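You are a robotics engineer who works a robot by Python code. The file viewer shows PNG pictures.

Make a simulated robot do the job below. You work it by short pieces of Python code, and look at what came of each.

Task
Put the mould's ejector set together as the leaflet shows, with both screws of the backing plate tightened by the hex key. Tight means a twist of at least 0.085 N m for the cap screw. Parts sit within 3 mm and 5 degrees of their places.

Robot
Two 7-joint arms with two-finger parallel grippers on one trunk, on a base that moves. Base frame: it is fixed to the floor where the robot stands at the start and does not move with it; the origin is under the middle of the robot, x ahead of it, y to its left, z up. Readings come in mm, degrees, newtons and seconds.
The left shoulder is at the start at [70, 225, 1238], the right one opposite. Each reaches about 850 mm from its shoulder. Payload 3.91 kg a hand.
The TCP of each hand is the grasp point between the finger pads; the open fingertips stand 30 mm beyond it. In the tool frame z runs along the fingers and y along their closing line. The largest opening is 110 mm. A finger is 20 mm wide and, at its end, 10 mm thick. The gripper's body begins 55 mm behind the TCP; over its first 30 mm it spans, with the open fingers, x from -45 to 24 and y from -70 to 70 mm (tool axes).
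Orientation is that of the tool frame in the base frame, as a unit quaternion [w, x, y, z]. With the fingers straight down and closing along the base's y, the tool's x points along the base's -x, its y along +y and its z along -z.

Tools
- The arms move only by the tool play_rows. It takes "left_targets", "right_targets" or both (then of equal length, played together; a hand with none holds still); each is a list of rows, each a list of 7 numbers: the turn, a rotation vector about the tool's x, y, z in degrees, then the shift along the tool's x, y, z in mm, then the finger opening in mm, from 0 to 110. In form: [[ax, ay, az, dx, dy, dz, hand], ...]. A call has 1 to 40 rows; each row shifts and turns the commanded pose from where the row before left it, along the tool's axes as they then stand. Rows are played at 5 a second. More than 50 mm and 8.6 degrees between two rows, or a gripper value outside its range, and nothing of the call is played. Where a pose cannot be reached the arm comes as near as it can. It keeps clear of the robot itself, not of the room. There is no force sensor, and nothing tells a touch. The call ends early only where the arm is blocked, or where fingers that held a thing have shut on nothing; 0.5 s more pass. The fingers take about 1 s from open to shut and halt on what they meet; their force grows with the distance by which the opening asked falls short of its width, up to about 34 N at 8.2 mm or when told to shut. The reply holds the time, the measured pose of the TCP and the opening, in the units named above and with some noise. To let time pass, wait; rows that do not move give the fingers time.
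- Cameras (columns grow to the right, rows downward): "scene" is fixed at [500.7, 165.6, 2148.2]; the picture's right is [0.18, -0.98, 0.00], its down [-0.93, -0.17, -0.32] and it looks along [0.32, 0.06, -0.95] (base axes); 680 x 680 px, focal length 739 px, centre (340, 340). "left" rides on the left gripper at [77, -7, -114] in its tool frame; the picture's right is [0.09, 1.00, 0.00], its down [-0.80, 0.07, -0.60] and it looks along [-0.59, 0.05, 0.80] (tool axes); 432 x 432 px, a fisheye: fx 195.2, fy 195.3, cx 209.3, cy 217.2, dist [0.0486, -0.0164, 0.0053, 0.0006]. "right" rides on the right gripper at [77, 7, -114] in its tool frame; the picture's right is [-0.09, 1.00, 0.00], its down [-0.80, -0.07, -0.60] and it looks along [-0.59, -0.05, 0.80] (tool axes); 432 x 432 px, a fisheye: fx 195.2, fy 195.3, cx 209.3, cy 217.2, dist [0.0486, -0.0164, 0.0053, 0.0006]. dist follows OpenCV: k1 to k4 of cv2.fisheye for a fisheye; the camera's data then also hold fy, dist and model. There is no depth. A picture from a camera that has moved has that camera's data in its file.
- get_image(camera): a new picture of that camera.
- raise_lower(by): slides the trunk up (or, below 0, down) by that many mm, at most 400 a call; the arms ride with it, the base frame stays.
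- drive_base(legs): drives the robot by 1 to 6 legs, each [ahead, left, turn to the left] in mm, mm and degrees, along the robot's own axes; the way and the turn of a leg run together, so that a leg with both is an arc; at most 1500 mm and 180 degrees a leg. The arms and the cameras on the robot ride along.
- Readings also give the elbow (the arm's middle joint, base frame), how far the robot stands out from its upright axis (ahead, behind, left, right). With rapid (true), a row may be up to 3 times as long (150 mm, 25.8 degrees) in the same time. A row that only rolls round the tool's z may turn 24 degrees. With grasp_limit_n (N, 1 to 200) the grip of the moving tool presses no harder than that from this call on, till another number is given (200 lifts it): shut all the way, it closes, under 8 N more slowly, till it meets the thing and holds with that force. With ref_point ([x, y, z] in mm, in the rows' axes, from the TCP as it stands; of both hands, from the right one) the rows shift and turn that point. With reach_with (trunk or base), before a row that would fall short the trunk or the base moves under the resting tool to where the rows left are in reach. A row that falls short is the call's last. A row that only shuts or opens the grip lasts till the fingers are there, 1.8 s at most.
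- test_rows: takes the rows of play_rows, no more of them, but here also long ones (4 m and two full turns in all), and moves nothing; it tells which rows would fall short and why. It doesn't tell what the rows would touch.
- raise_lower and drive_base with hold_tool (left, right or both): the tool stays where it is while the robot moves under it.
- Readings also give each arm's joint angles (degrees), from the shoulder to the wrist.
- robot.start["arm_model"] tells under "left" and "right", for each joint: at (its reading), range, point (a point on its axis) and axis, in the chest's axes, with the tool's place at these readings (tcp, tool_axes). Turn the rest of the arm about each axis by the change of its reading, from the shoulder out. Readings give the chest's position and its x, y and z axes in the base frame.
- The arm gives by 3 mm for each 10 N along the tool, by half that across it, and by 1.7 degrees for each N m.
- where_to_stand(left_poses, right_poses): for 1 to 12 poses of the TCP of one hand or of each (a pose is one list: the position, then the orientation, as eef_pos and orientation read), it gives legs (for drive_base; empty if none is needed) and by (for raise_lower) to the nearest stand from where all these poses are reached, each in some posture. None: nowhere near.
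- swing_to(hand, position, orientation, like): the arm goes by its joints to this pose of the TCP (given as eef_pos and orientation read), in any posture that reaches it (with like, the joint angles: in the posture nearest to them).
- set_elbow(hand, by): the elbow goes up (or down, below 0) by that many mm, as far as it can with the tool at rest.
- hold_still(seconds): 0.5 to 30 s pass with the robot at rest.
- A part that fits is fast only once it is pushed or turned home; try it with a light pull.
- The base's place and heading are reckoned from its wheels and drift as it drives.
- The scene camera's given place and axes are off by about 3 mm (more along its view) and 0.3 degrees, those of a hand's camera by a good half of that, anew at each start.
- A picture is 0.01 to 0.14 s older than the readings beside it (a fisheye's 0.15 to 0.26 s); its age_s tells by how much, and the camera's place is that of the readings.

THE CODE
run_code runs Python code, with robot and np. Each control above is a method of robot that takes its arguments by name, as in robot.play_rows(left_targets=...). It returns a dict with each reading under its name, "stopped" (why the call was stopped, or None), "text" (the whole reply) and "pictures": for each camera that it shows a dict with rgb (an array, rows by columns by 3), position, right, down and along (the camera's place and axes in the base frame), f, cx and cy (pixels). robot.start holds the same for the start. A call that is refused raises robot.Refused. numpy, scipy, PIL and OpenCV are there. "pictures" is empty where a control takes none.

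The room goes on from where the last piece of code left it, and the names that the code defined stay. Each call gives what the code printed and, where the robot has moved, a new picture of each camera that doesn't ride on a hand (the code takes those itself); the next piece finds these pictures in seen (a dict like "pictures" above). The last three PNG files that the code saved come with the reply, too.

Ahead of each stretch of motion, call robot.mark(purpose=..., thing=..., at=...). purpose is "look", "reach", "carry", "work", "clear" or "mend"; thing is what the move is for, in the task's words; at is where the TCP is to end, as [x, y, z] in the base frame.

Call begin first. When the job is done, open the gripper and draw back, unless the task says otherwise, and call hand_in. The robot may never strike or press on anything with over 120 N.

Request:
begin()

```text
The code runs in /workdir/runs/start0.
clock: 0.0
left_eef_pos: [473.8, 189.4, 1189.9]
left_orientation: [-0.002, 0.0, 1.0, 0.001]
left_grip_width: 109.8
left_joint angles: [144.0, 31.6, -124.8, 97.5, -83.8, 43.1, 144.2]
left_elbow: [234.5, 365.6, 1446.7]
right_eef_pos: [379.5, -230.6, 1262.4]
right_orientation: [-0.001, 0.0, 1.0, 0.0]
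right_grip_width: 110.0
right_joint angles: [-5.9, 146.4, 39.0, 112.1, -82.3, 60.1, 140.7]
right_elbow: [112.8, -382.1, 1492.0]
trunk travel left (down, up): [-733.0, 207.0]
robot x, y, heading: [-1.3, 0.5, -0.0]
stands out: [528.0, 265.0, 447.0, 458.0]
chest position: [4.2, -0.4, 1236.5]
chest axes: [[1.0, 0.0, -0.0034], [0.0, 1.0, 0.0002], [0.0034, -0.0002, 1.0]]
at 0 s; pictures: scene
```

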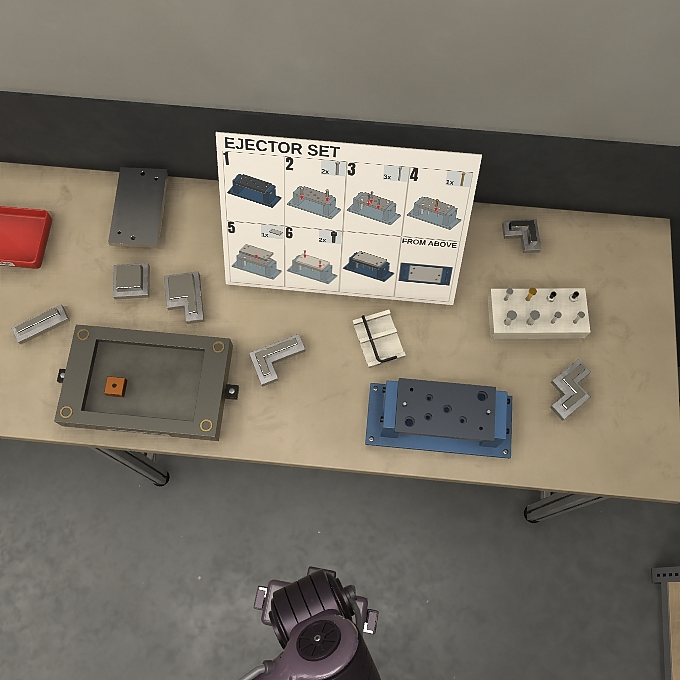

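```python
from PIL import Image
import cv2, json
print(robot.start.keys())
print(robot.start['text'])
print(json.dumps(robot.start['arm_model'],default=str))
p=robot.start['pictures']['scene']
print({k:v for k,v in p.items() if k!='rgb'})
def crop(p,box,s,name):
    im=Image.fromarray(p['rgb'] if isinstance(p,dict) else p).crop(box)
    im=im.resize((int(im.width*s),int(im.height*s)),Image.LANCZOS); im.save(name)
crop(p,(205,120,495,315),5,'a.png')
crop(p,(340,270,620,470),5,'b.png')
crop(p,(0,150,320,450),4,'c.png')
```

```text
dict_keys(['stopped', 'text', 'clock', 'left_eef_pos', 'left_orientation', 'left_grip_width', 'left_joint angles', 'left_elbow', 'right_eef_pos', 'right_orientation', 'right_grip_width', 'right_joint angles', 'right_elbow', 'trunk travel left (down, up)', 'robot x, y, heading', 'stands out', 'chest position', 'chest axes', 'pictures', 'arm_model'])
clock: 0.0
left_eef_pos: [473.8, 189.4, 1189.9]
left_orientation: [-0.002, 0.0, 1.0, 0.001]
left_grip_width: 109.8
left_joint angles: [144.0, 31.6, -124.8, 97.5, -83.8, 43.1, 144.2]
left_elbow: [234.5, 365.6, 1446.7]
right_eef_pos: [379.5, -230.6, 1262.4]
right_orientation: [-0.001, 0.0, 1.0, 0.0]
right_grip_width: 110.0
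right_joint angles: [-5.9, 146.4, 39.0, 112.1, -82.3, 60.1, 140.7]
right_elbow: [112.8, -382.1, 1492.0]
trunk travel left (down, up): [-733.0, 207.0]
robot x, y, heading: [-1.3, 0.5, -0.0]
stands out: [528.0, 265.0, 447.0, 458.0]
chest position: [4.2, -0.4, 1236.5]
chest axes: [[1.0, 0.0, -0.0034], [0.0, 1.0, 0.0002], [0.0034, -0.0002, 1.0]]
{"left": {"at": [143.99, 31.57, -124.81, 97.52, -83.76, 43.11, 144.16], "range": [[-66.0, 170.0], [-23.0, 147.0], [-147.0, 147.0], [2.0, 144.0], [-84.0, 84.0], [-115.0, 115.0], [-172.0, 172.0]], "point": [[65.8, 155.2, 0.4], [65.8, 225.2, 0.4], [110.7, 272.3, 62.5], [229.7, 368.3, 207.9], [424.7, 159.7, 200.0], [466.6, 189.7, 145.5], [466.9, 189.7, 90.5]], "axis": [[0.0, -1.0, 0.0002], [-0.8108, 0.0001, 0.5853], [-0.4986, -0.5237, -0.6907], [0.4909, 0.4862, -0.7229], [-0.5878, -0.4277, -0.6867], [-0.5859, 0.8104, -0.0032], [-0.0056, -0.0001, 1.0]], "slides": [false, false, false, false, false, false, false], "tcp": [467.7, 189.7, -44.5], "tool_axes": [[-1.0, -0.0005, -0.0056], [-0.0005, 1.0, 0.0001], [0.0056, 0.0001, -1.0]]}, "right": {"at": [-5.92, 146.37, 38.96, 112.12, -82.27, 60.06, 140.75], "range": [[-66.0, 170.0], [-23.0, 147.0], [-147.0, 147.0], [2.0, 144.0], [-84.0, 84.0], [-115.0, 115.0], [-172.0, 172.0]], "point": [[65.8, -154.8, 0.4], [65.8, -224.8, 0.4], [73.3, -274.6, 75.0], [106.9, -380.4, 254.4], [319.1, -189.1, 253.8], [369.6, -230.2, 216.7], [369.9, -230.2, 161.7]], "axis": [[0.0, -1.0, 0.0002], [-0.995, 0.0, 0.0998], [0.0831, -0.5536, 0.8286], [-0.5826, 0.6476, 0.4911], [0.3815, -0.3157, 0.8688], [0.6328, 0.7743, 0.0035], [0.0058, -0.0002, -1.0]], "slides": [false, false, false, false, false, false, false], "tcp": [370.7, -230.3, 26.7], "tool_axes": [[-1.0, 0.0001, -0.0058], [0.0001, 1.0, -0.0002], [0.0058, -0.0002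, -1.0]]}}
{'position': array([ 500.7,  165.6, 2148.2]), 'right': array([ 0.184 , -0.9829,  0.    ]), 'down': array([-0.9305, -0.1742, -0.3222]), 'along': array([ 0.3167,  0.0593, -0.9467]), 'f': 739.0, 'cx': 340.0, 'cy': 340.0, 'age_s': 0.041}
at 0 s; pictures: a.png, b.png, c.png
```

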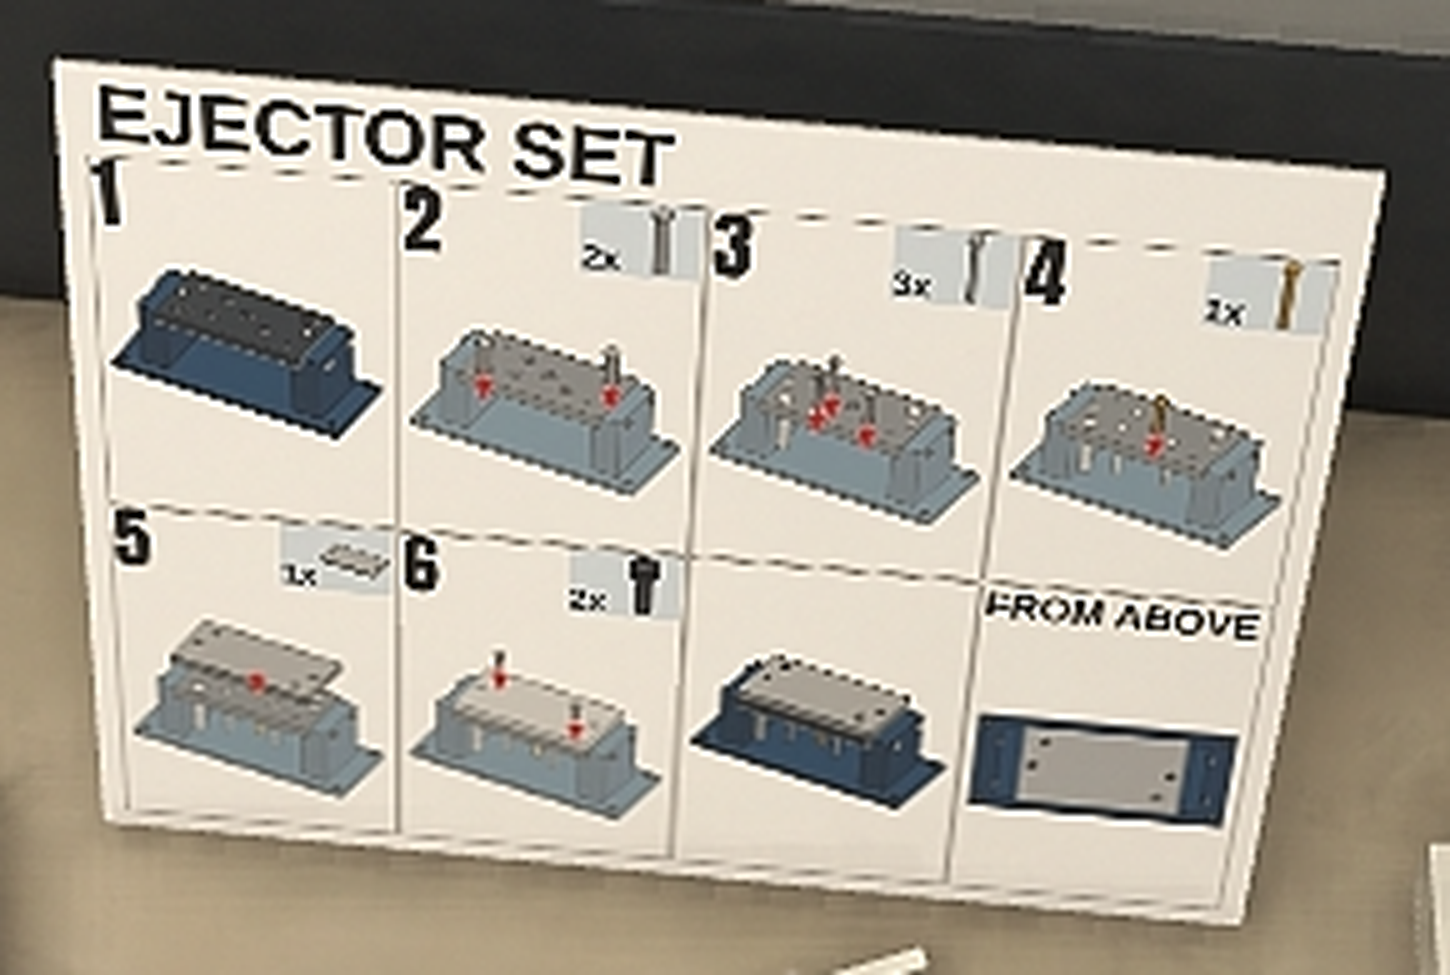

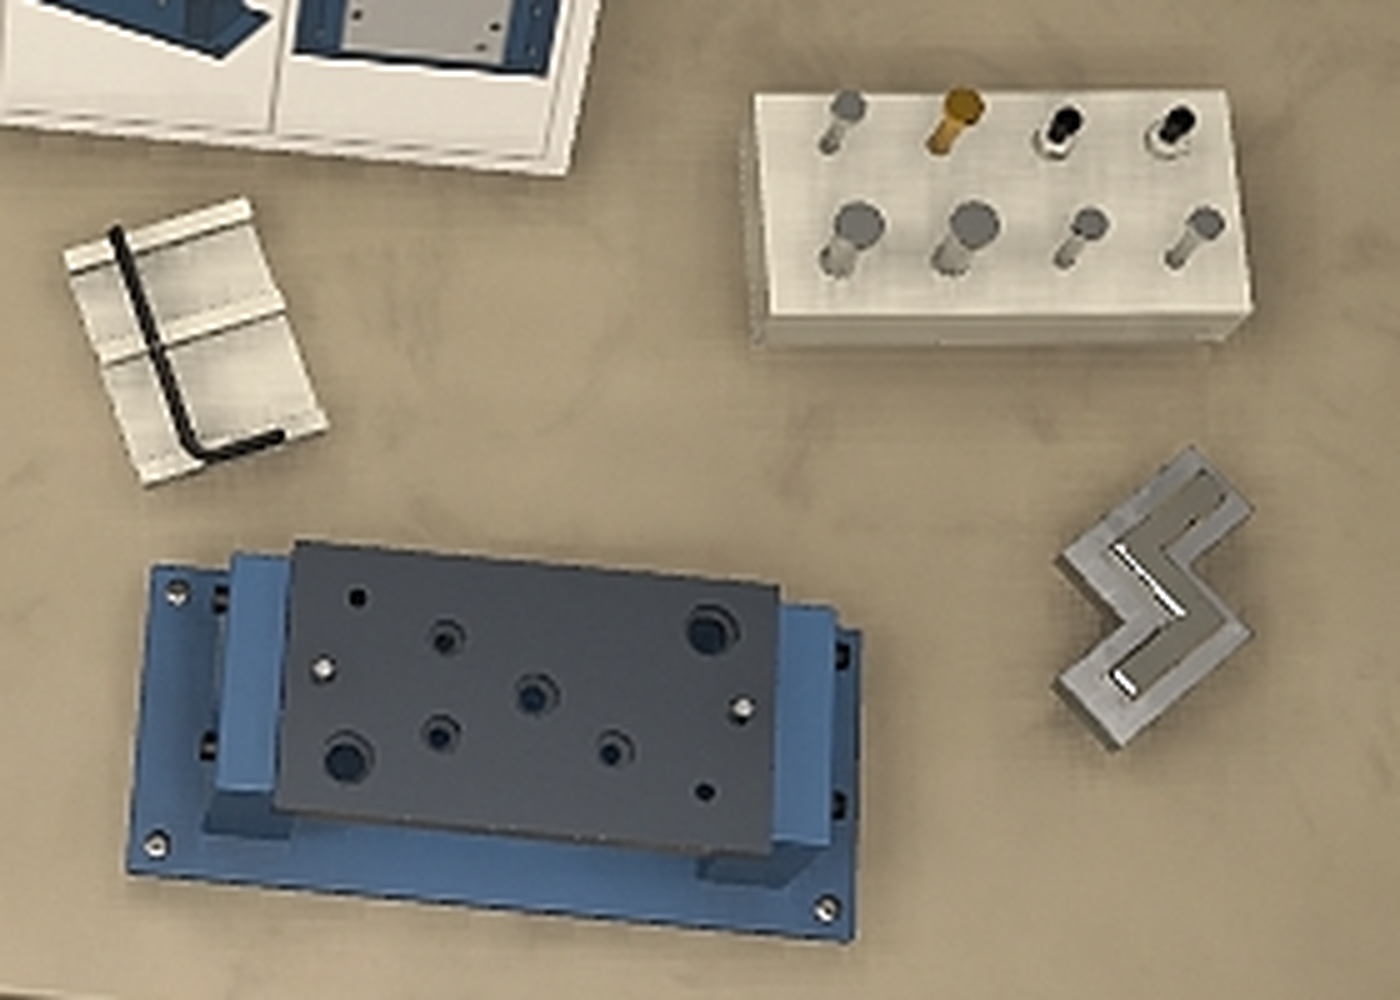

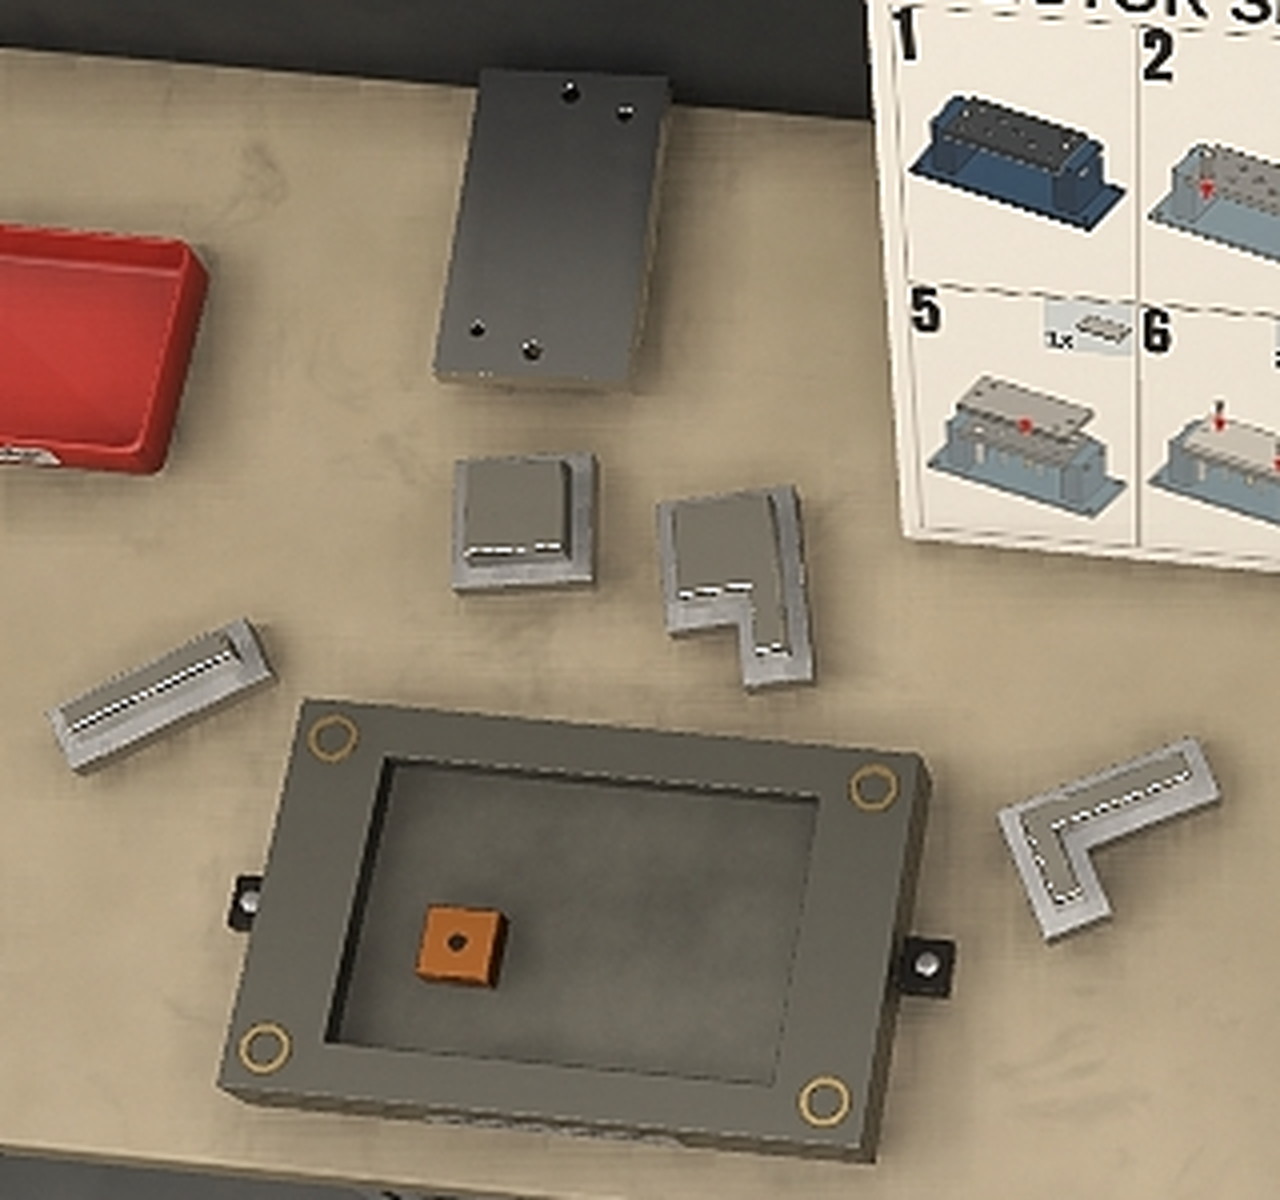

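```python
r=robot.get_image(camera='left'); print(r['text']); L0=r['pictures']['left']
print({k:v for k,v in L0.items() if k!='rgb'})
r=robot.get_image(camera='right'); R0=r['pictures']['right']
print({k:v for k,v in R0.items() if k!='rgb'})
crop(L0,(0,0,432,432),2.5,'a.png');crop(R0,(0,0,432,432),2.5,'b.png')
ims=[]
for i in range(6):
    r=robot.get_image(camera='scene'); ims.append(r['pictures']['scene']['rgb'].astype(float))
print(r['text'], np.std(ims,axis=0).mean())
S0=dict(r['pictures']['scene']); S0['rgb']=np.mean(ims,axis=0).round().astype(np.uint8)
crop(S0,(0,0,680,680),2,'c.png')
```

```text
taken
{'position': array([ 399. ,  183.9, 1305.9]), 'right': array([-0.0887,  0.9961, -0.0013]), 'down': array([0.8018, 0.0722, 0.5933]), 'along': array([ 0.591 ,  0.0515, -0.805 ]), 'f': 195.2, 'cx': 209.3, 'cy': 217.2, 'fy': 195.3, 'dist': array([ 0.0486, -0.0164,  0.0053,  0.0006]), 'model': 'fisheye', 'age_s': 0.156}
{'position': array([ 301.5, -222.8, 1376.6]), 'right': array([0.0878, 0.9961, 0.    ]), 'down': array([ 0.801 , -0.0706,  0.5946]), 'along': array([ 0.5923, -0.0523, -0.8041]), 'f': 195.2, 'cx': 209.3, 'cy': 217.2, 'fy': 195.3, 'dist': array([ 0.0486, -0.0164,  0.0053,  0.0006]), 'model': 'fisheye', 'age_s': 0.161}
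taken 0.6729264323920157
at 0 s; pictures: a.png, b.png, c.png
```

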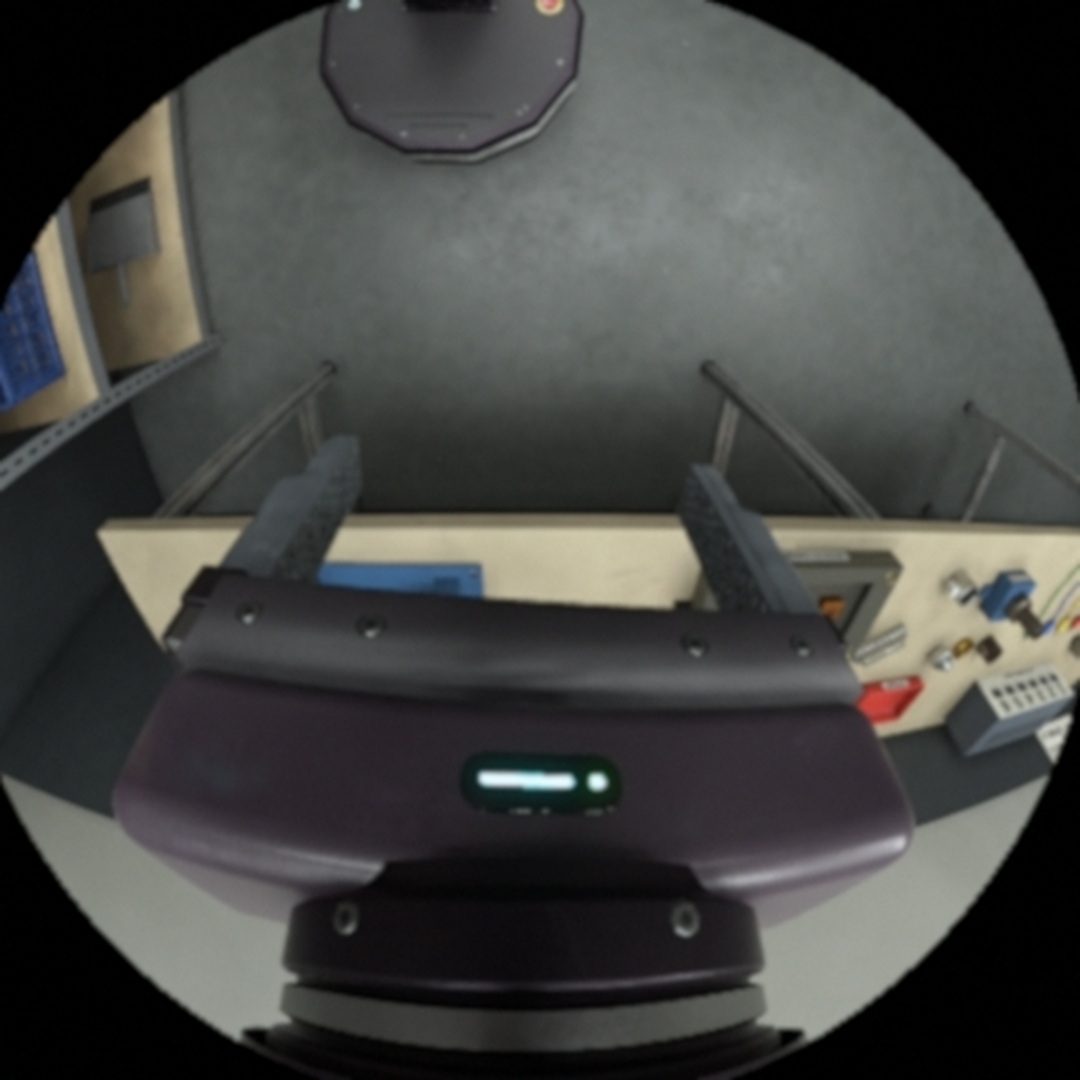

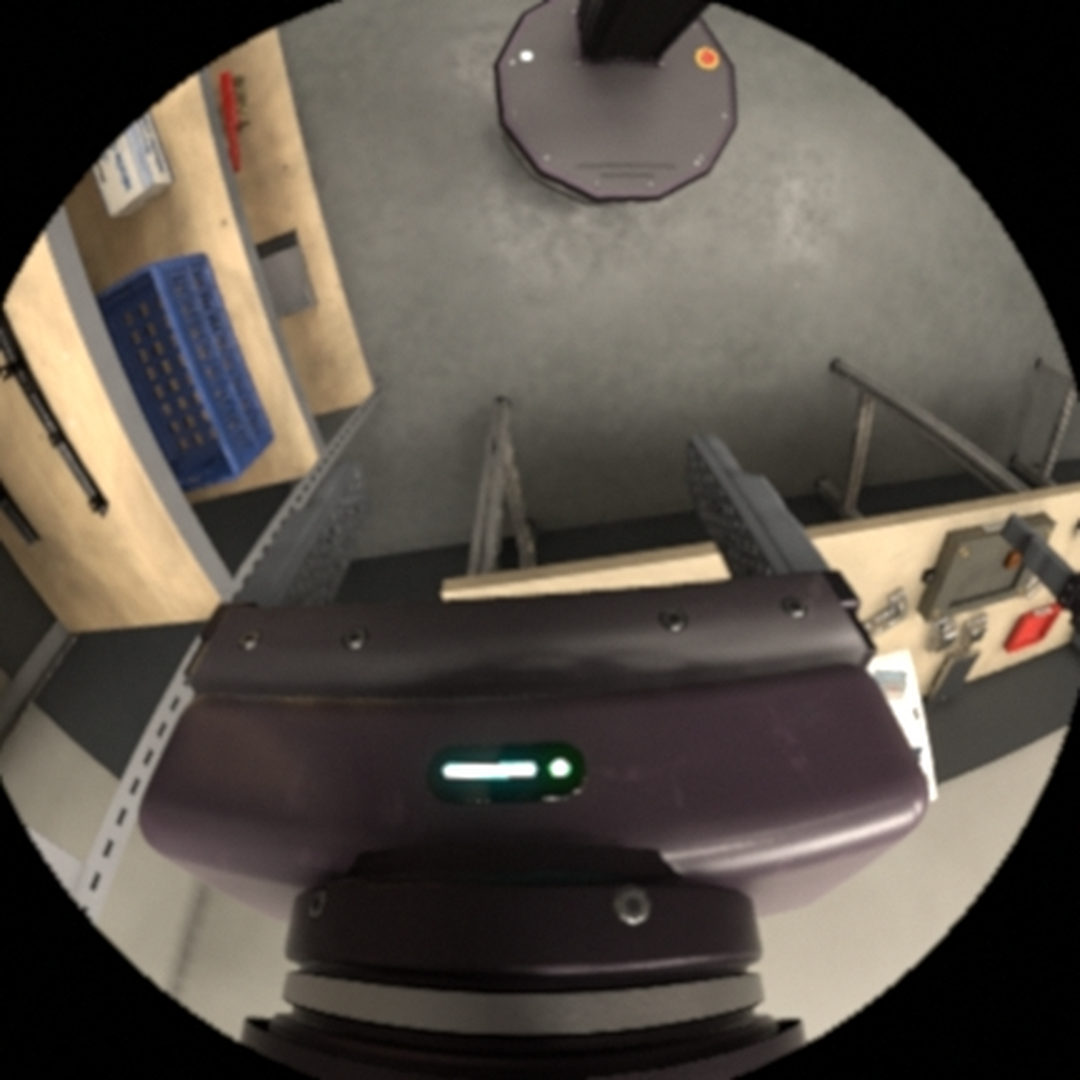

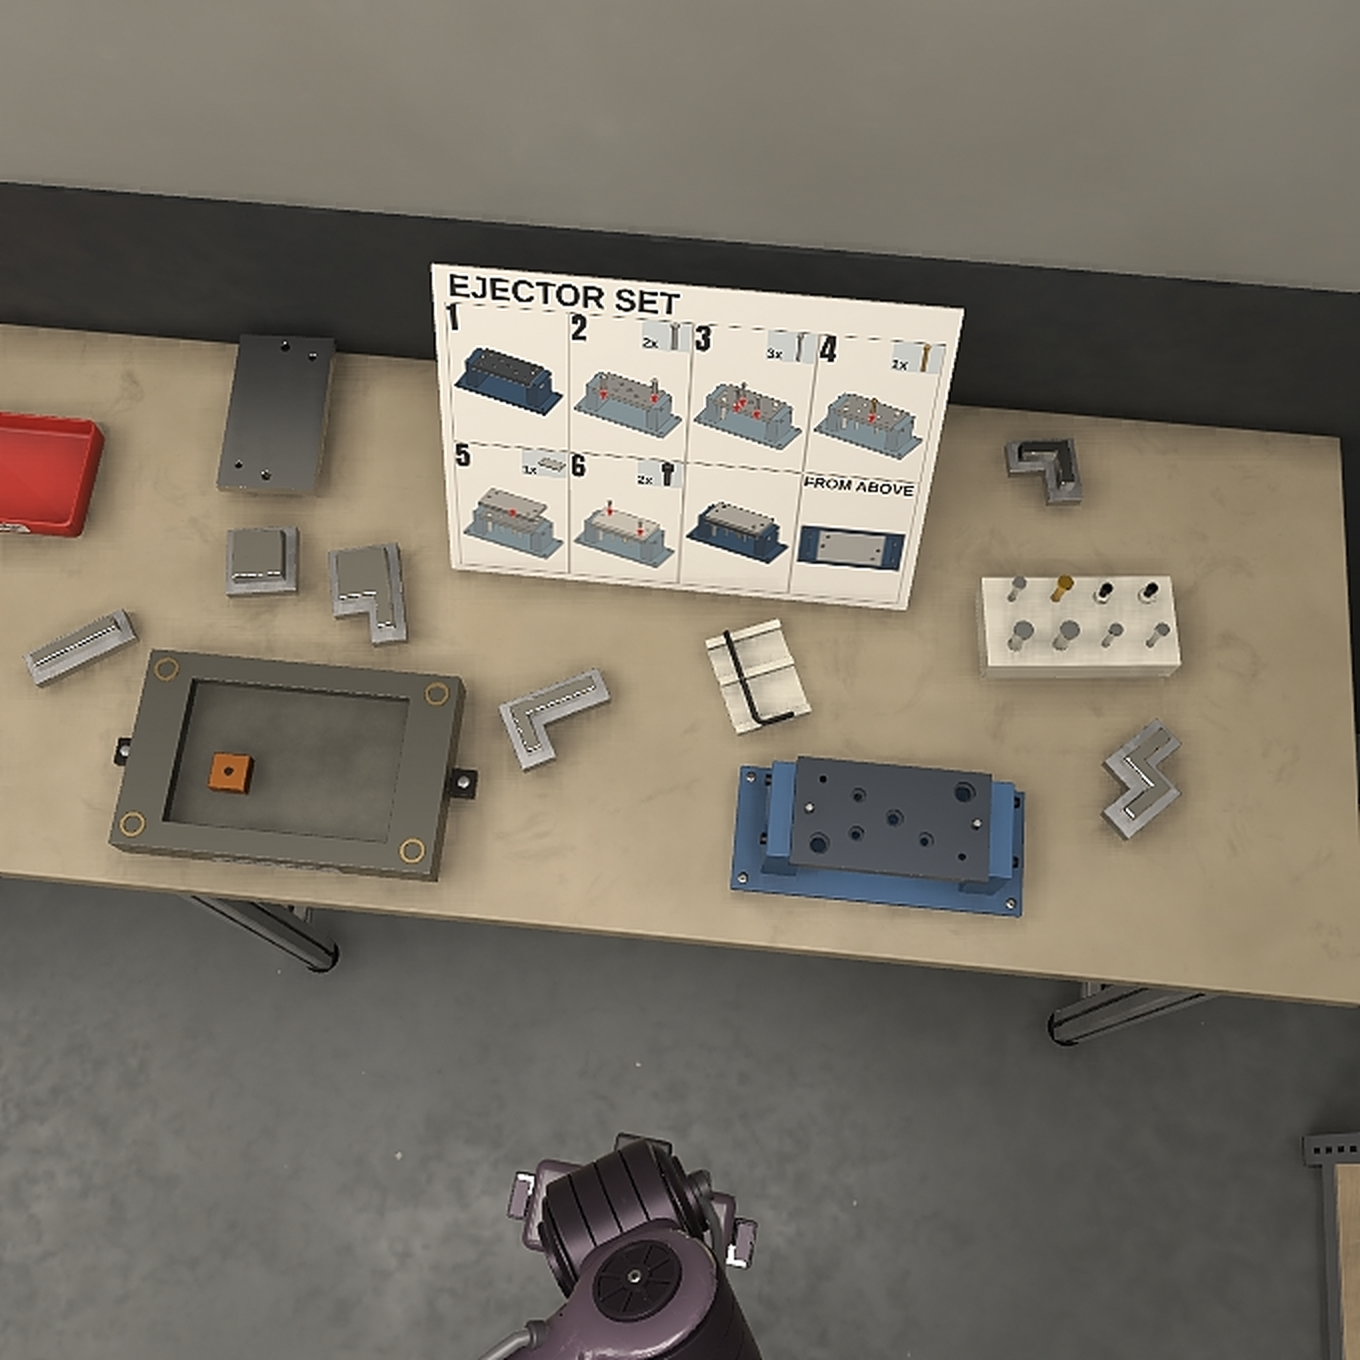

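```python
from scipy.spatial.transform import Rotation as Rot
from scipy.optimize import least_squares
from PIL import ImageDraw
np.set_printoptions(precision=2,suppress=True,linewidth=160)
def camR(p):
    M=np.array([p['right'],p['down'],p['along']],float).T
    U,_,Vt=np.linalg.svd(M); return U@Vt
def ray(p,u,v):
    if p.get('model')=='fisheye':
        x=(u-p['cx'])/p['f']; y=(v-p['cy'])/p['fy']; td=np.hypot(x,y); k=p['dist']; t=td
        for _ in range(20):
            t-= (t*(1+k[0]*t**2+k[1]*t**4+k[2]*t**6+k[3]*t**8)-td)/(1+3*k[0]*t**2+5*k[1]*t**4+7*k[2]*t**6+9*k[3]*t**8)
        d=np.array([np.sin(t)*x/max(td,1e-9),np.sin(t)*y/max(td,1e-9),np.cos(t)])
    else:
        d=np.array([(u-p['cx'])/p['f'],(v-p['cy'])/p['f'],1.]); d/=np.linalg.norm(d)
    return camR(p)@d
def proj(p,P):
    P=np.asarray(P,float); c=(P-p['position'])@camR(p)
    if p.get('model')=='fisheye':
        r=np.hypot(c[...,0],c[...,1]); t=np.arctan2(r,c[...,2]); k=p['dist']
        td=t*(1+k[0]*t**2+k[1]*t**4+k[2]*t**6+k[3]*t**8); r=np.maximum(r,1e-9)
        return np.stack([p['cx']+p['f']*td*c[...,0]/r,p['cy']+p['fy']*td*c[...,1]/r],-1)
    return np.stack([p['cx']+p['f']*c[...,0]/c[...,2],p['cy']+p['f']*c[...,1]/c[...,2]],-1)
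def onz(p,u,v,z):
    d=ray(p,u,v); return p['position']+d*(z-p['position'][2])/d[2]
def tri(obs):
    A=np.zeros((3,3)); b=np.zeros(3)
    for p,u,v in obs:
        d=ray(p,u,v); M=np.eye(3)-np.outer(d,d); A+=M; b+=M@p['position']
    X=np.linalg.solve(A,b)
    f=lambda X: np.concatenate([proj(p,X)-[u,v] for p,u,v in obs])
    s=least_squares(f,X); return s.x,s.fun
print(tri([(L0,481/2.5,565/2.5),(S0,731/2,888/2)]))
print(tri([(L0,832/2.5,606/2.5),(S0,229/2,771/2)]))
print(tri([(L0,887/2.5,571/2.5),(S0,132/2,824/2)]))
print(tri([(R0,964/2.5,551/2.5),(S0,412/2,850/2)]))
print(tri([(R0,442/2.5,596/2.5),(L0,98/2.5,531/2.5)]))
print(onz(S0,1065/2,1030/2,0),onz(S0,322/2,958/2,0),onz(L0,332/2.5,368/2.5,0),onz(L0,708/2.5,368/2.5,0))
print('shelf',onz(L0,218/2.5,340/2.5,0),onz(R0,385/2.5,385/2.5,0))
for u,v in [(617,200),(737,100),(497,80)]: print('base',onz(R0,u/2.5,v/2.5,250))
```

```text
(array([746.19, 166.67, 880.45]), array([0.03, 0.  , 0.02, 0.  ]))
(array([761.1 , 614.51, 905.67]), array([-1.37,  0.62, -0.64,  0.4 ]))
(array([701.71, 685.27, 899.44]), array([-0.63,  0.37, -0.27,  0.23]))
(array([720.65, 438.13, 917.21]), array([-0.81,  0.82, -0.32,  0.34]))
(array([ 745.32, -375.06,  881.06]), array([ 0.  , -0.54, -0.1 ,  0.53]))
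[ 803.68 -334.19    0.  ] [707.79 729.93   0.  ] [ 796.91 -322.83    0.  ] [704.43 729.46   0.  ]
shelf [ 703.68 -686.87    0.  ] [ 700.69 -668.7     0.  ]
base [252.96 -20.07 250.  ]
base [ 11.26 256.42 250.  ]
base [ -28.38 -246.85  250.  ]
at 0 s; pictures: none, as the robot has not moved
```

```python
zt=875
for n,(u,v),z in [('edgeL',(0,872/2),zt),('edgeR',(679,1000/2),zt),('backR',(1340/2,437/2),zt),('backL',(0,323/2),zt),
 ('ret TL',(340+296/5,270+541/5),950),('ret TR',(340+779/5,270+586/5),950),('ret BL',(340+275/5,270+806/5),950),('ret BR',(340+773/5,270+850/5),950),
 ('base TL',(340+153/5,270+565/5),882),('base TR',(340+861/5,270+630/5),882),('base BL',(340+127/5,270+868/5),882),('base BR',(340+855/5,270+937/5),882),
 ('rack TL',(340+755/5,270+95/5),915),('rack TR',(340+1227/5,270+92/5),915),('rack BL',(340+770/5,270+313/5),915),('rack BR',(340+1252/5,270+310/5),915),('rack BL0',(340+755/5,270+345/5),875),('rack BR0',(340+1225/5,270+340/5),875),
 ('key end',(340+116/5,270+228/5),895),('key bend',(340+197/5,270+460/5),895),('key tip',(340+284/5,270+435/5),895),
 ('pl TL',(482/4,150+69/4),910),('pl TR',(669/4,150+76/4),910),('pl BL',(435/4,150+373/4),910),('pl BR',(631/4,150+379/4),910),
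 ('leaf BL',(452/2,568/2),zt),('leaf BR',(907/2,610/2),zt),('leaf TL',(432/2,264/2),1075),('leaf TR',(963/2,310/2),1075)]:
    print(n,onz(S0,u,v,z))
crop(S0,(90,155,190,260),12,'a.png')
crop(S0,(340,300,420,380),14,'b.png')
crop(S0,(480,275,600,345),12,'c.png')
```

```text
edgeL [643.87 795.28 875.  ]
edgeR [ 750.78 -372.17  875.  ]
backR [1286.89 -334.44  875.  ]
backL [1170.08  976.83  875.  ]
ret TL [853.12 130.21 950.  ]
ret TR [867.45 -31.44 950.  ]
ret BL [762.53 122.65 950.  ]
ret BR [778.12 -39.98 950.  ]
base TL [855.04 176.69 882.  ]
base TR [877.61 -72.94 882.  ]
base BL [746.54 166.99 882.  ]
base BR [769.01 -82.88 882.  ]
rack TL [1058.99   -7.19  915.  ]
rack TR [1091.53 -174.59  915.  ]
rack BL [976.96 -22.36 915.  ]
rack BR [1009.47 -189.87  915.  ]
rack BL0 [979.11 -24.54 875.  ]
rack BR0 [1012.54 -192.62  875.  ]
key end [973.57 211.37 895.  ]
key bend [892.29 167.83 895.  ]
key tip [907.14 138.98 895.  ]
pl TL [1182.15  722.58  910.  ]
pl TR [1194.96  633.23  910.  ]
pl BL [1022.18  699.05  910.  ]
pl BR [1035.91  609.03  910.  ]
leaf BL [996.06 475.01 875.  ]
leaf BR [1032.48   51.57  875.  ]
leaf TL [1187.41  508.19 1075.  ]
leaf TR [1225.5    59.89 1075.  ]
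at 0 s; pictures: a.png, b.png, c.png
```

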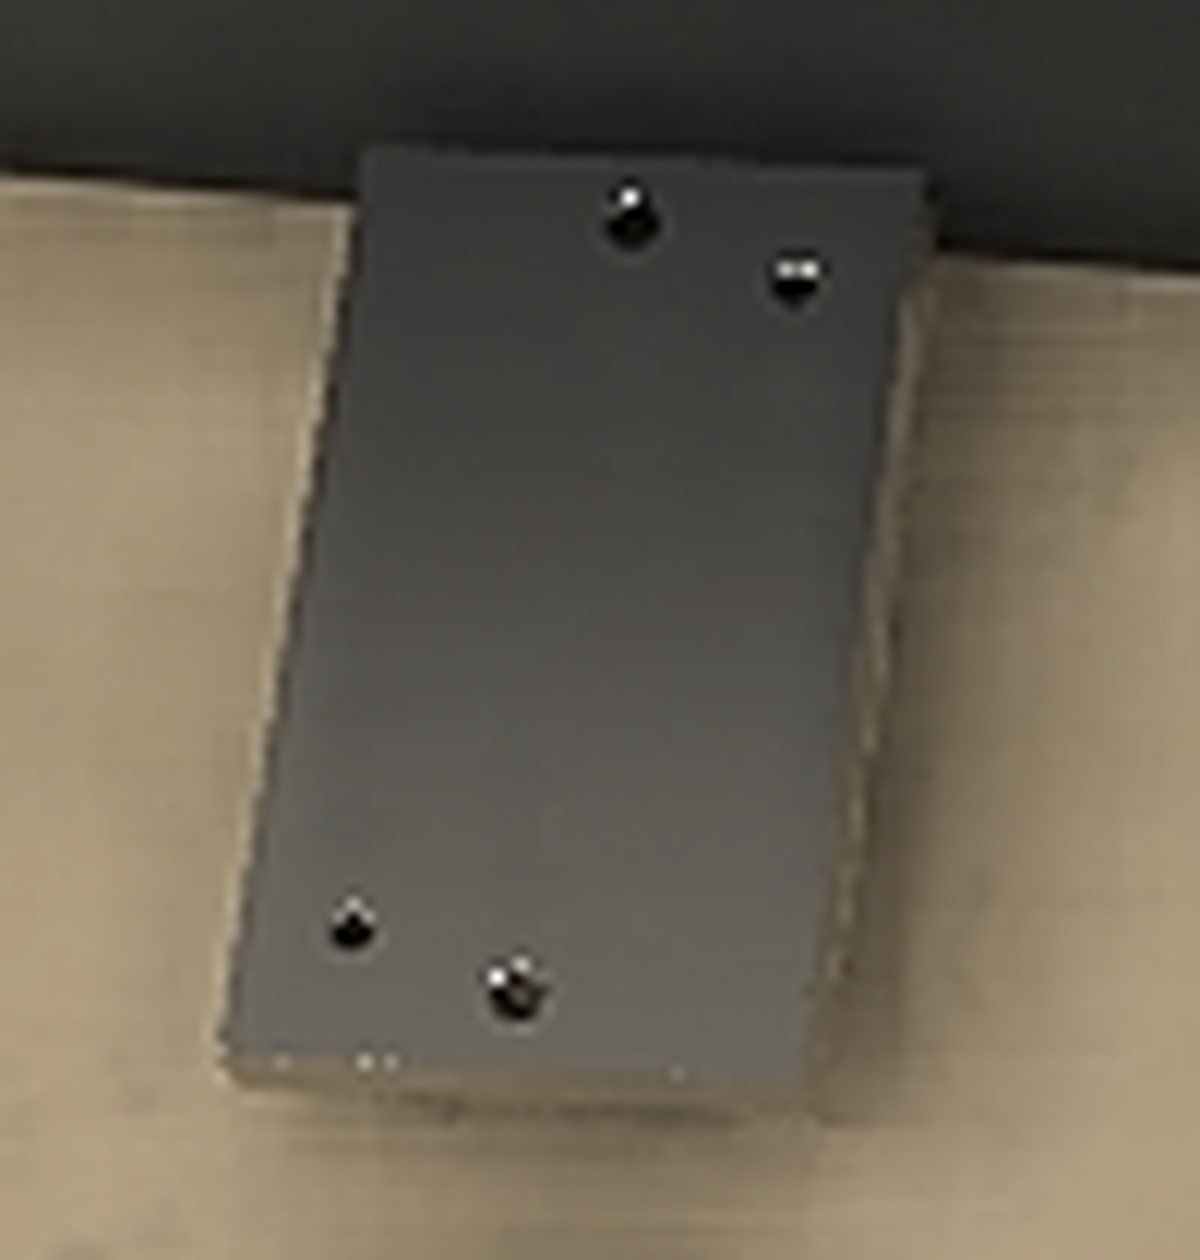

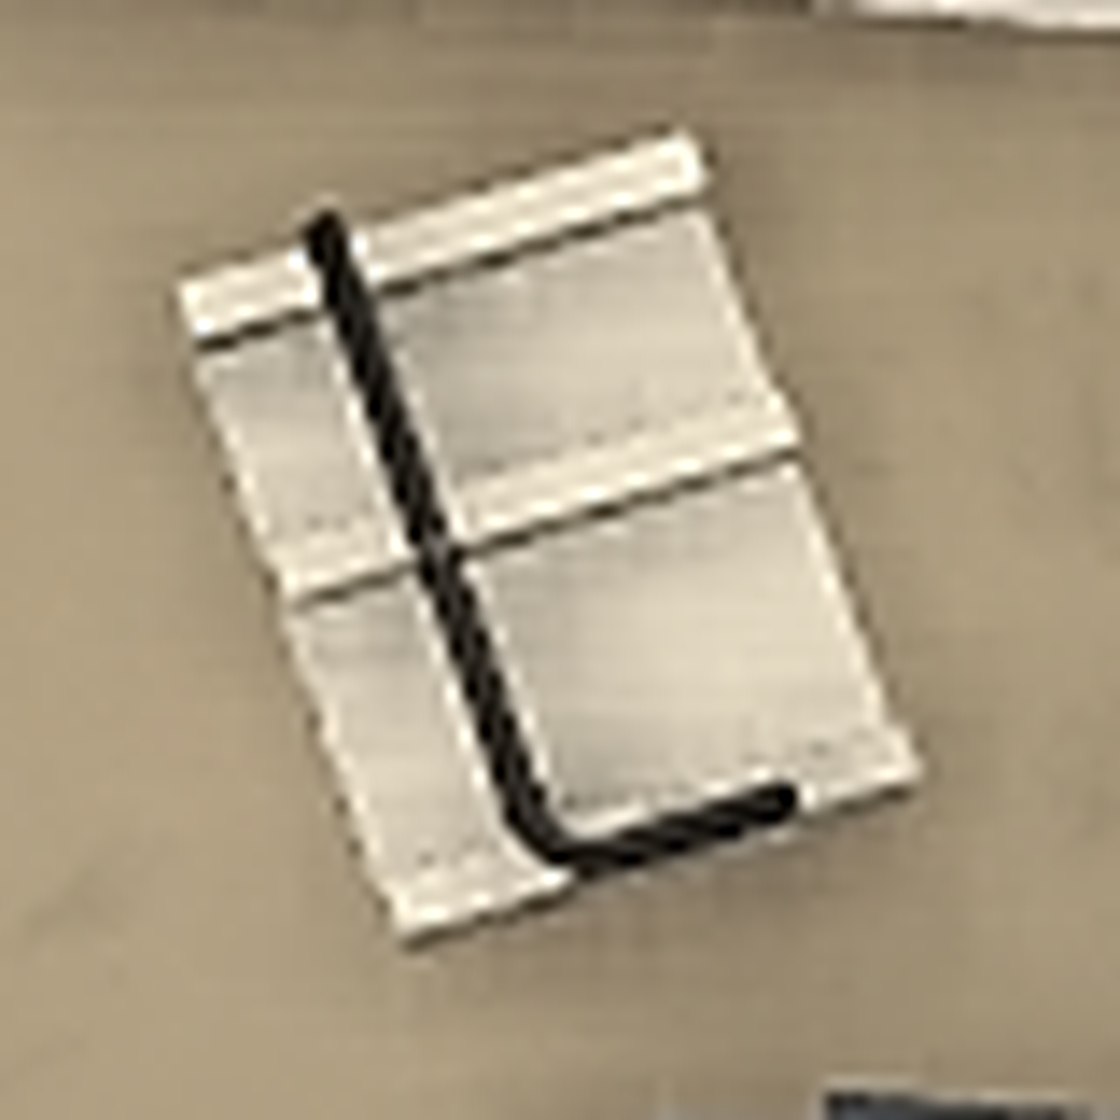

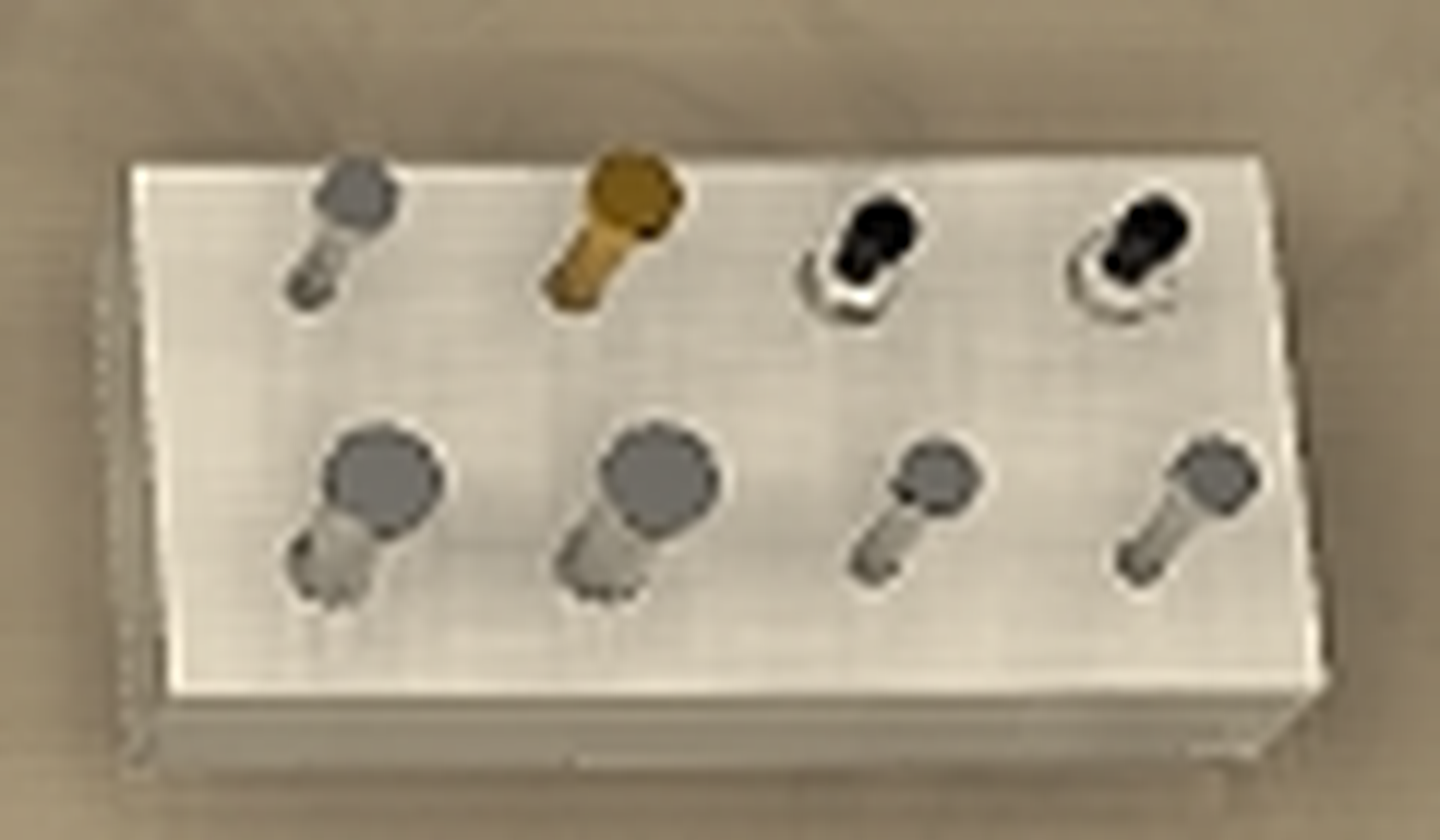

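```python
import time
for i in range(6):
    r=robot.get_image(camera='right'); p=r['pictures']['right']; print(p['position'],np.round(p['along'],4).tolist(),np.round(p['right'],4).tolist())
print(r.keys())
t=robot.test_rows(right_targets=[[0,0,0,0,0,10,110]]); print(t)
print([a for a in dir(robot) if not a.startswith('_')])
```

```text
[ 301.5 -222.8 1376.6] [0.5923, -0.0523, -0.8041] [0.0878, 0.9961, 0.0]
[ 301.5 -222.8 1376.6] [0.5923, -0.0523, -0.8041] [0.0878, 0.9961, 0.0]
[ 301.5 -222.8 1376.6] [0.5923, -0.0523, -0.8041] [0.0878, 0.9961, 0.0]
[ 301.5 -222.8 1376.6] [0.5923, -0.0523, -0.8041] [0.0878, 0.9961, 0.0]
[ 301.5 -222.8 1376.6] [0.5923, -0.0523, -0.8041] [0.0878, 0.9961, 0.0]
[ 301.5 -222.8 1376.6] [0.5923, -0.0523, -0.8041] [0.0878, 0.9961, 0.0]
dict_keys(['stopped', 'text', 'taken', 'pictures'])
{'stopped': None, 'text': 'every row is in reach', 'every row is in reach': '', 'pictures': {}}
['Refused', 'start']
at 0 s; pictures: scene
```

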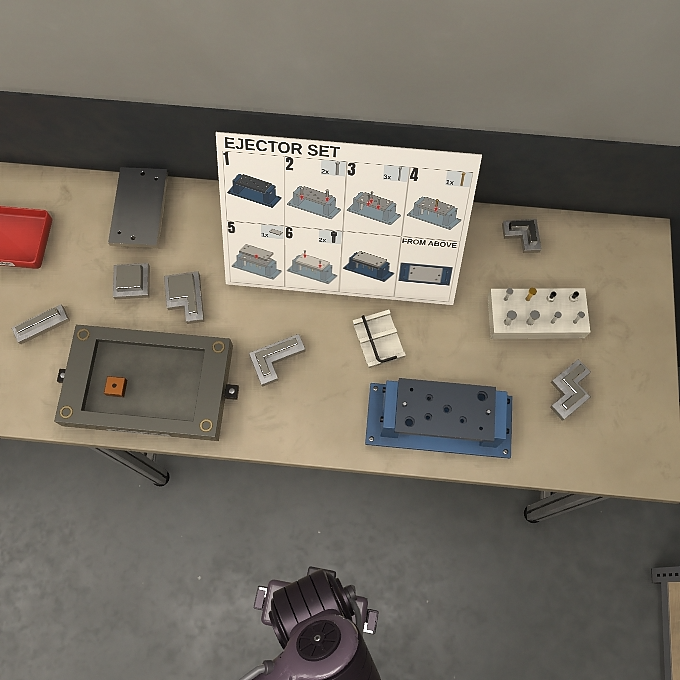

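```python
AM=robot.start['arm_model']
def fk(side,q,full=False):
    m=AM[side]; R=np.eye(3); t=np.zeros(3); pts=[];axs=[]
    for i in range(7):
        a=np.array(m['axis'][i],float); a/=np.linalg.norm(a); p=np.array(m['point'][i],float)
        pts.append(R@p+t); axs.append(R@a)
        th=np.radians(q[i]-m['at'][i]); K=np.array([[0,-a[2],a[1]],[a[2],0,-a[0]],[-a[1],a[0],0]])
        Ri=np.eye(3)+np.sin(th)*K+(1-np.cos(th))*K@K
        t=R@(p-Ri@p)+t; R=R@Ri
    P=R@np.array(m['tcp'])+t; T=R@np.array(m['tool_axes']).T
    return (P,T,np.array(pts),np.array(axs)) if full else (P,T)
def ik(side,P,T,q0,it=80,margin=0):
    lo,hi=np.array(AM[side]['range']).T; lo=lo+margin; hi=hi-margin; q=np.clip(np.array(q0,float),lo,hi)
    for _ in range(it):
        p,t,pts,axs=fk(side,q,True)
        e=np.r_[(P-p)/300,Rot.from_matrix(T@t.T).as_rotvec()]
        if np.linalg.norm(e)<1e-3: return q,0.
        J=np.vstack([np.cross(axs,p-pts).T/300,axs.T])
        for k in range(3):
            dq=J.T@np.linalg.solve(J@J.T+1e-3*np.eye(6),e)
            b=((q<=lo)&(dq<0))|((q>=hi)&(dq>0))
            if not b.any(): break
            J[:,b]=0
        dq=np.degrees(dq); dq*=min(1,20/np.abs(dq).max()); q=np.clip(q+dq,lo,hi)
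    return q,np.linalg.norm(e)
D=np.diag([-1.,1,-1])
def Rz(a): return Rot.from_euler('z',a,degrees=True).as_matrix()
def Rx(a): return Rot.from_euler('x',a,degrees=True).as_matrix()
def Ry(a): return Rot.from_euler('y',a,degrees=True).as_matrix()
def down(yaw): return Rz(yaw)@D
def tochest(base,P,T):
    R=Rz(base[2]); return R.T@(np.array(P,float)-[base[0],base[1],base[3]])-[5,0,0],R.T@T
rng=np.random.default_rng(0)
def iks(side,base,P,T,n=10,margin=2):
    p,t=tochest(base,P,T); lo,hi=np.array(AM[side]['range']).T; out=[]
    for i in range(n):
        q,e=ik(side,p,t,rng.uniform(lo,hi),margin=margin)
        if e==0: out.append(q)
    return out
for s in ('left','right'):
    print(s,fk(s,np.zeros(7),True))
base=(420,170,5,1236)
for nm,P in [('rack',(1050,-150,965)),('jig',(815,45,990))]:
  for yaw in (0,45,90,135,180,-135,-90,-45):
    o=iks('right',base,P,down(yaw)); 
    print(nm,yaw,len(o),ik('right',*tochest(base,P,down(yaw)),AM['right']['at']),o[:1])
```

```text
left (array([  68.54,  225.18, -849.58]), array([[-1., -0.,  0.],
       [-0.,  1., -0.],
       [-0., -0., -1.]]), array([[  65.8 ,  155.2 ,    0.4 ],
       [  65.81,  225.2 ,    0.37],
       [  66.05,  225.18,  -89.57],
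       [  86.73,  225.18, -299.55],
       [  67.68,  225.14, -584.57],
       [  67.89,  225.2 , -659.58],
       [  68.07,  225.2 , -714.58]]), array([[ 0., -1.,  0.],
       [ 1., -0.,  0.],
       [-0.,  0.,  1.],
       [ 0., -1.,  0.],
       [ 1.,  0.,  0.],
       [ 0., -1.,  0.],
       [-0.,  0.,  1.]]))
right (array([  68.65, -225.1 , -849.56]), array([[-1., -0.,  0.],
       [-0.,  1., -0.],
       [-0., -0., -1.]]), array([[  65.8 , -154.8 ,    0.4 ],
       [  65.8 , -224.8 ,    0.4 ],
       [  66.12, -224.86,  -89.61],
       [  86.8 , -224.92, -299.56],
       [  67.74, -224.96, -584.62],
       [  67.99, -224.98, -659.56],
       [  68.19, -224.99, -714.56]]), array([[ 0., -1.,  0.],
       [-1., -0., -0.],
       [ 0., -0., -1.],
       [ 0., -1.,  0.],
       [-1., -0., -0.],
       [ 0., -1.,  0.],
       [ 0., -0., -1.]]))
rack 0 2 (array([-66.  , 147.  ,  33.92,  64.94, -57.96,  35.3 , 127.22]), np.float64(0.009594741580865271)) [array([ 114.77,    0.58,  145.  ,   67.8 ,   44.27,   42.26, -158.72])]
rack 45 3 (array([-66.  , 147.  ,  33.91,  64.94, -57.96,  35.3 ,  82.21]), np.float64(0.009467766215013461)) [array([109.87,  -2.78, 134.62,  63.89,  57.65,  36.35, 166.27])]
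code6:25: RuntimeWarning: divide by zero encountered in scalar divide
  dq=np.degrees(dq); dq*=min(1,20/np.abs(dq).max()); q=np.clip(q+dq,lo,hi)
rack 90 2 (array([-66.  , 147.  ,  33.91,  64.93, -57.96,  35.31,  37.21]), np.float64(0.009418765475060967)) [array([ 97.79,  -7.36, 109.6 ,  54.73,  79.25,  17.12, 137.37])]
rack 135 4 (array([-66.  , 147.  ,  33.9 ,  64.93, -57.95,  35.31,  -7.79]), np.float64(0.009476459041187222)) [array([ 111.43,   33.58, -141.36,   62.17,  -62.41,   33.45,  -11.29])]
rack 180 6 (array([-66.  , 147.  ,  33.9 ,  64.92, -57.94,  35.31, -52.79]), np.float64(0.009607034984668337)) [array([107.08,  -4.2 , 128.95,  61.65,  63.77,  32.52,  35.87])]
rack -135 2 (array([-66.  , 147.  ,   1.99,  37.16, -84.  ,  92.65, 172.  ]), np.float64(0.9817726085310501)) [array([  99.15,   38.54, -113.17,   54.17,  -80.09,   16.02, -114.46])]
rack -90 3 (array([-66.  , 147.  ,  44.49,  32.8 , -81.88,  37.87, 172.  ]), np.float64(0.6722637598950558)) [array([ 95.68,  -7.68, 105.08,  53.13,  82.  ,  13.2 , -40.61])]
rack -45 2 (array([-66.  , 147.  ,  33.97,  64.85, -58.11,  35.34, 172.  ]), np.float64(0.01001691247970169)) [array([ 98.3 ,  -7.21, 110.75,  55.01,  78.55,  18.11, -88.1 ])]
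jig 0 0 (array([-66.  , 135.47,  66.19, 124.29, -74.89,  10.84, 172.  ]), np.float64(0.01793393703409078)) []
jig 45 2 (array([-45.71, 147.  ,  42.41, 127.  , -53.27,  17.89, 134.31]), 0.0) [array([-62.15, 137.37,  61.91, 125.23, -71.54,  11.83, 129.48])]
jig 90 1 (array([-45.69, 147.  ,  42.38, 127.01, -53.26,  17.89,  89.3 ]), 0.0) [array([-53.75, 141.27,  52.1 , 126.13, -63.2 ,  14.84,  86.54])]
jig 135 3 (array([-45.67, 147.  ,  42.37, 127.01, -53.25,  17.9 ,  44.29]), 0.0) [array([ 109.93,   44.98, -109.01,  124.43,  -78.29,    9.09,   38.03])]
jig 180 2 (array([-45.69, 147.  ,  42.38, 127.  , -53.26,  17.9 ,  -0.71]), 0.0) [array([ 127.63,   37.87, -129.54,  126.23,  -61.66,   15.36,   -3.07])]
jig -135 3 (array([-66.  , 147.  , -19.96,  56.1 , -84.  , 115.  , 172.  ]), np.float64(1.336317251494086)) [array([-64.  , 136.71,  64.04, 125.02, -73.2 ,  11.18, -50.92])]
jig -90 5 (array([-66.  , 147.  ,  37.66,  66.04, -84.  ,  59.47, 172.  ]), np.float64(0.9963965578031526)) [array([-64.  , 136.72,  64.04, 125.01, -73.2 ,  11.19, -95.92])]
jig -45 3 (array([-66.  , 121.36,  64.  , 110.26, -78.45,  20.31, 172.  ]), np.float64(0.503900238787496)) [array([ 131.69,   35.07, -134.41,  126.67,  -56.74,   16.9 , -136.7 ])]
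at 0 s; pictures: none, as the robot has not moved
```

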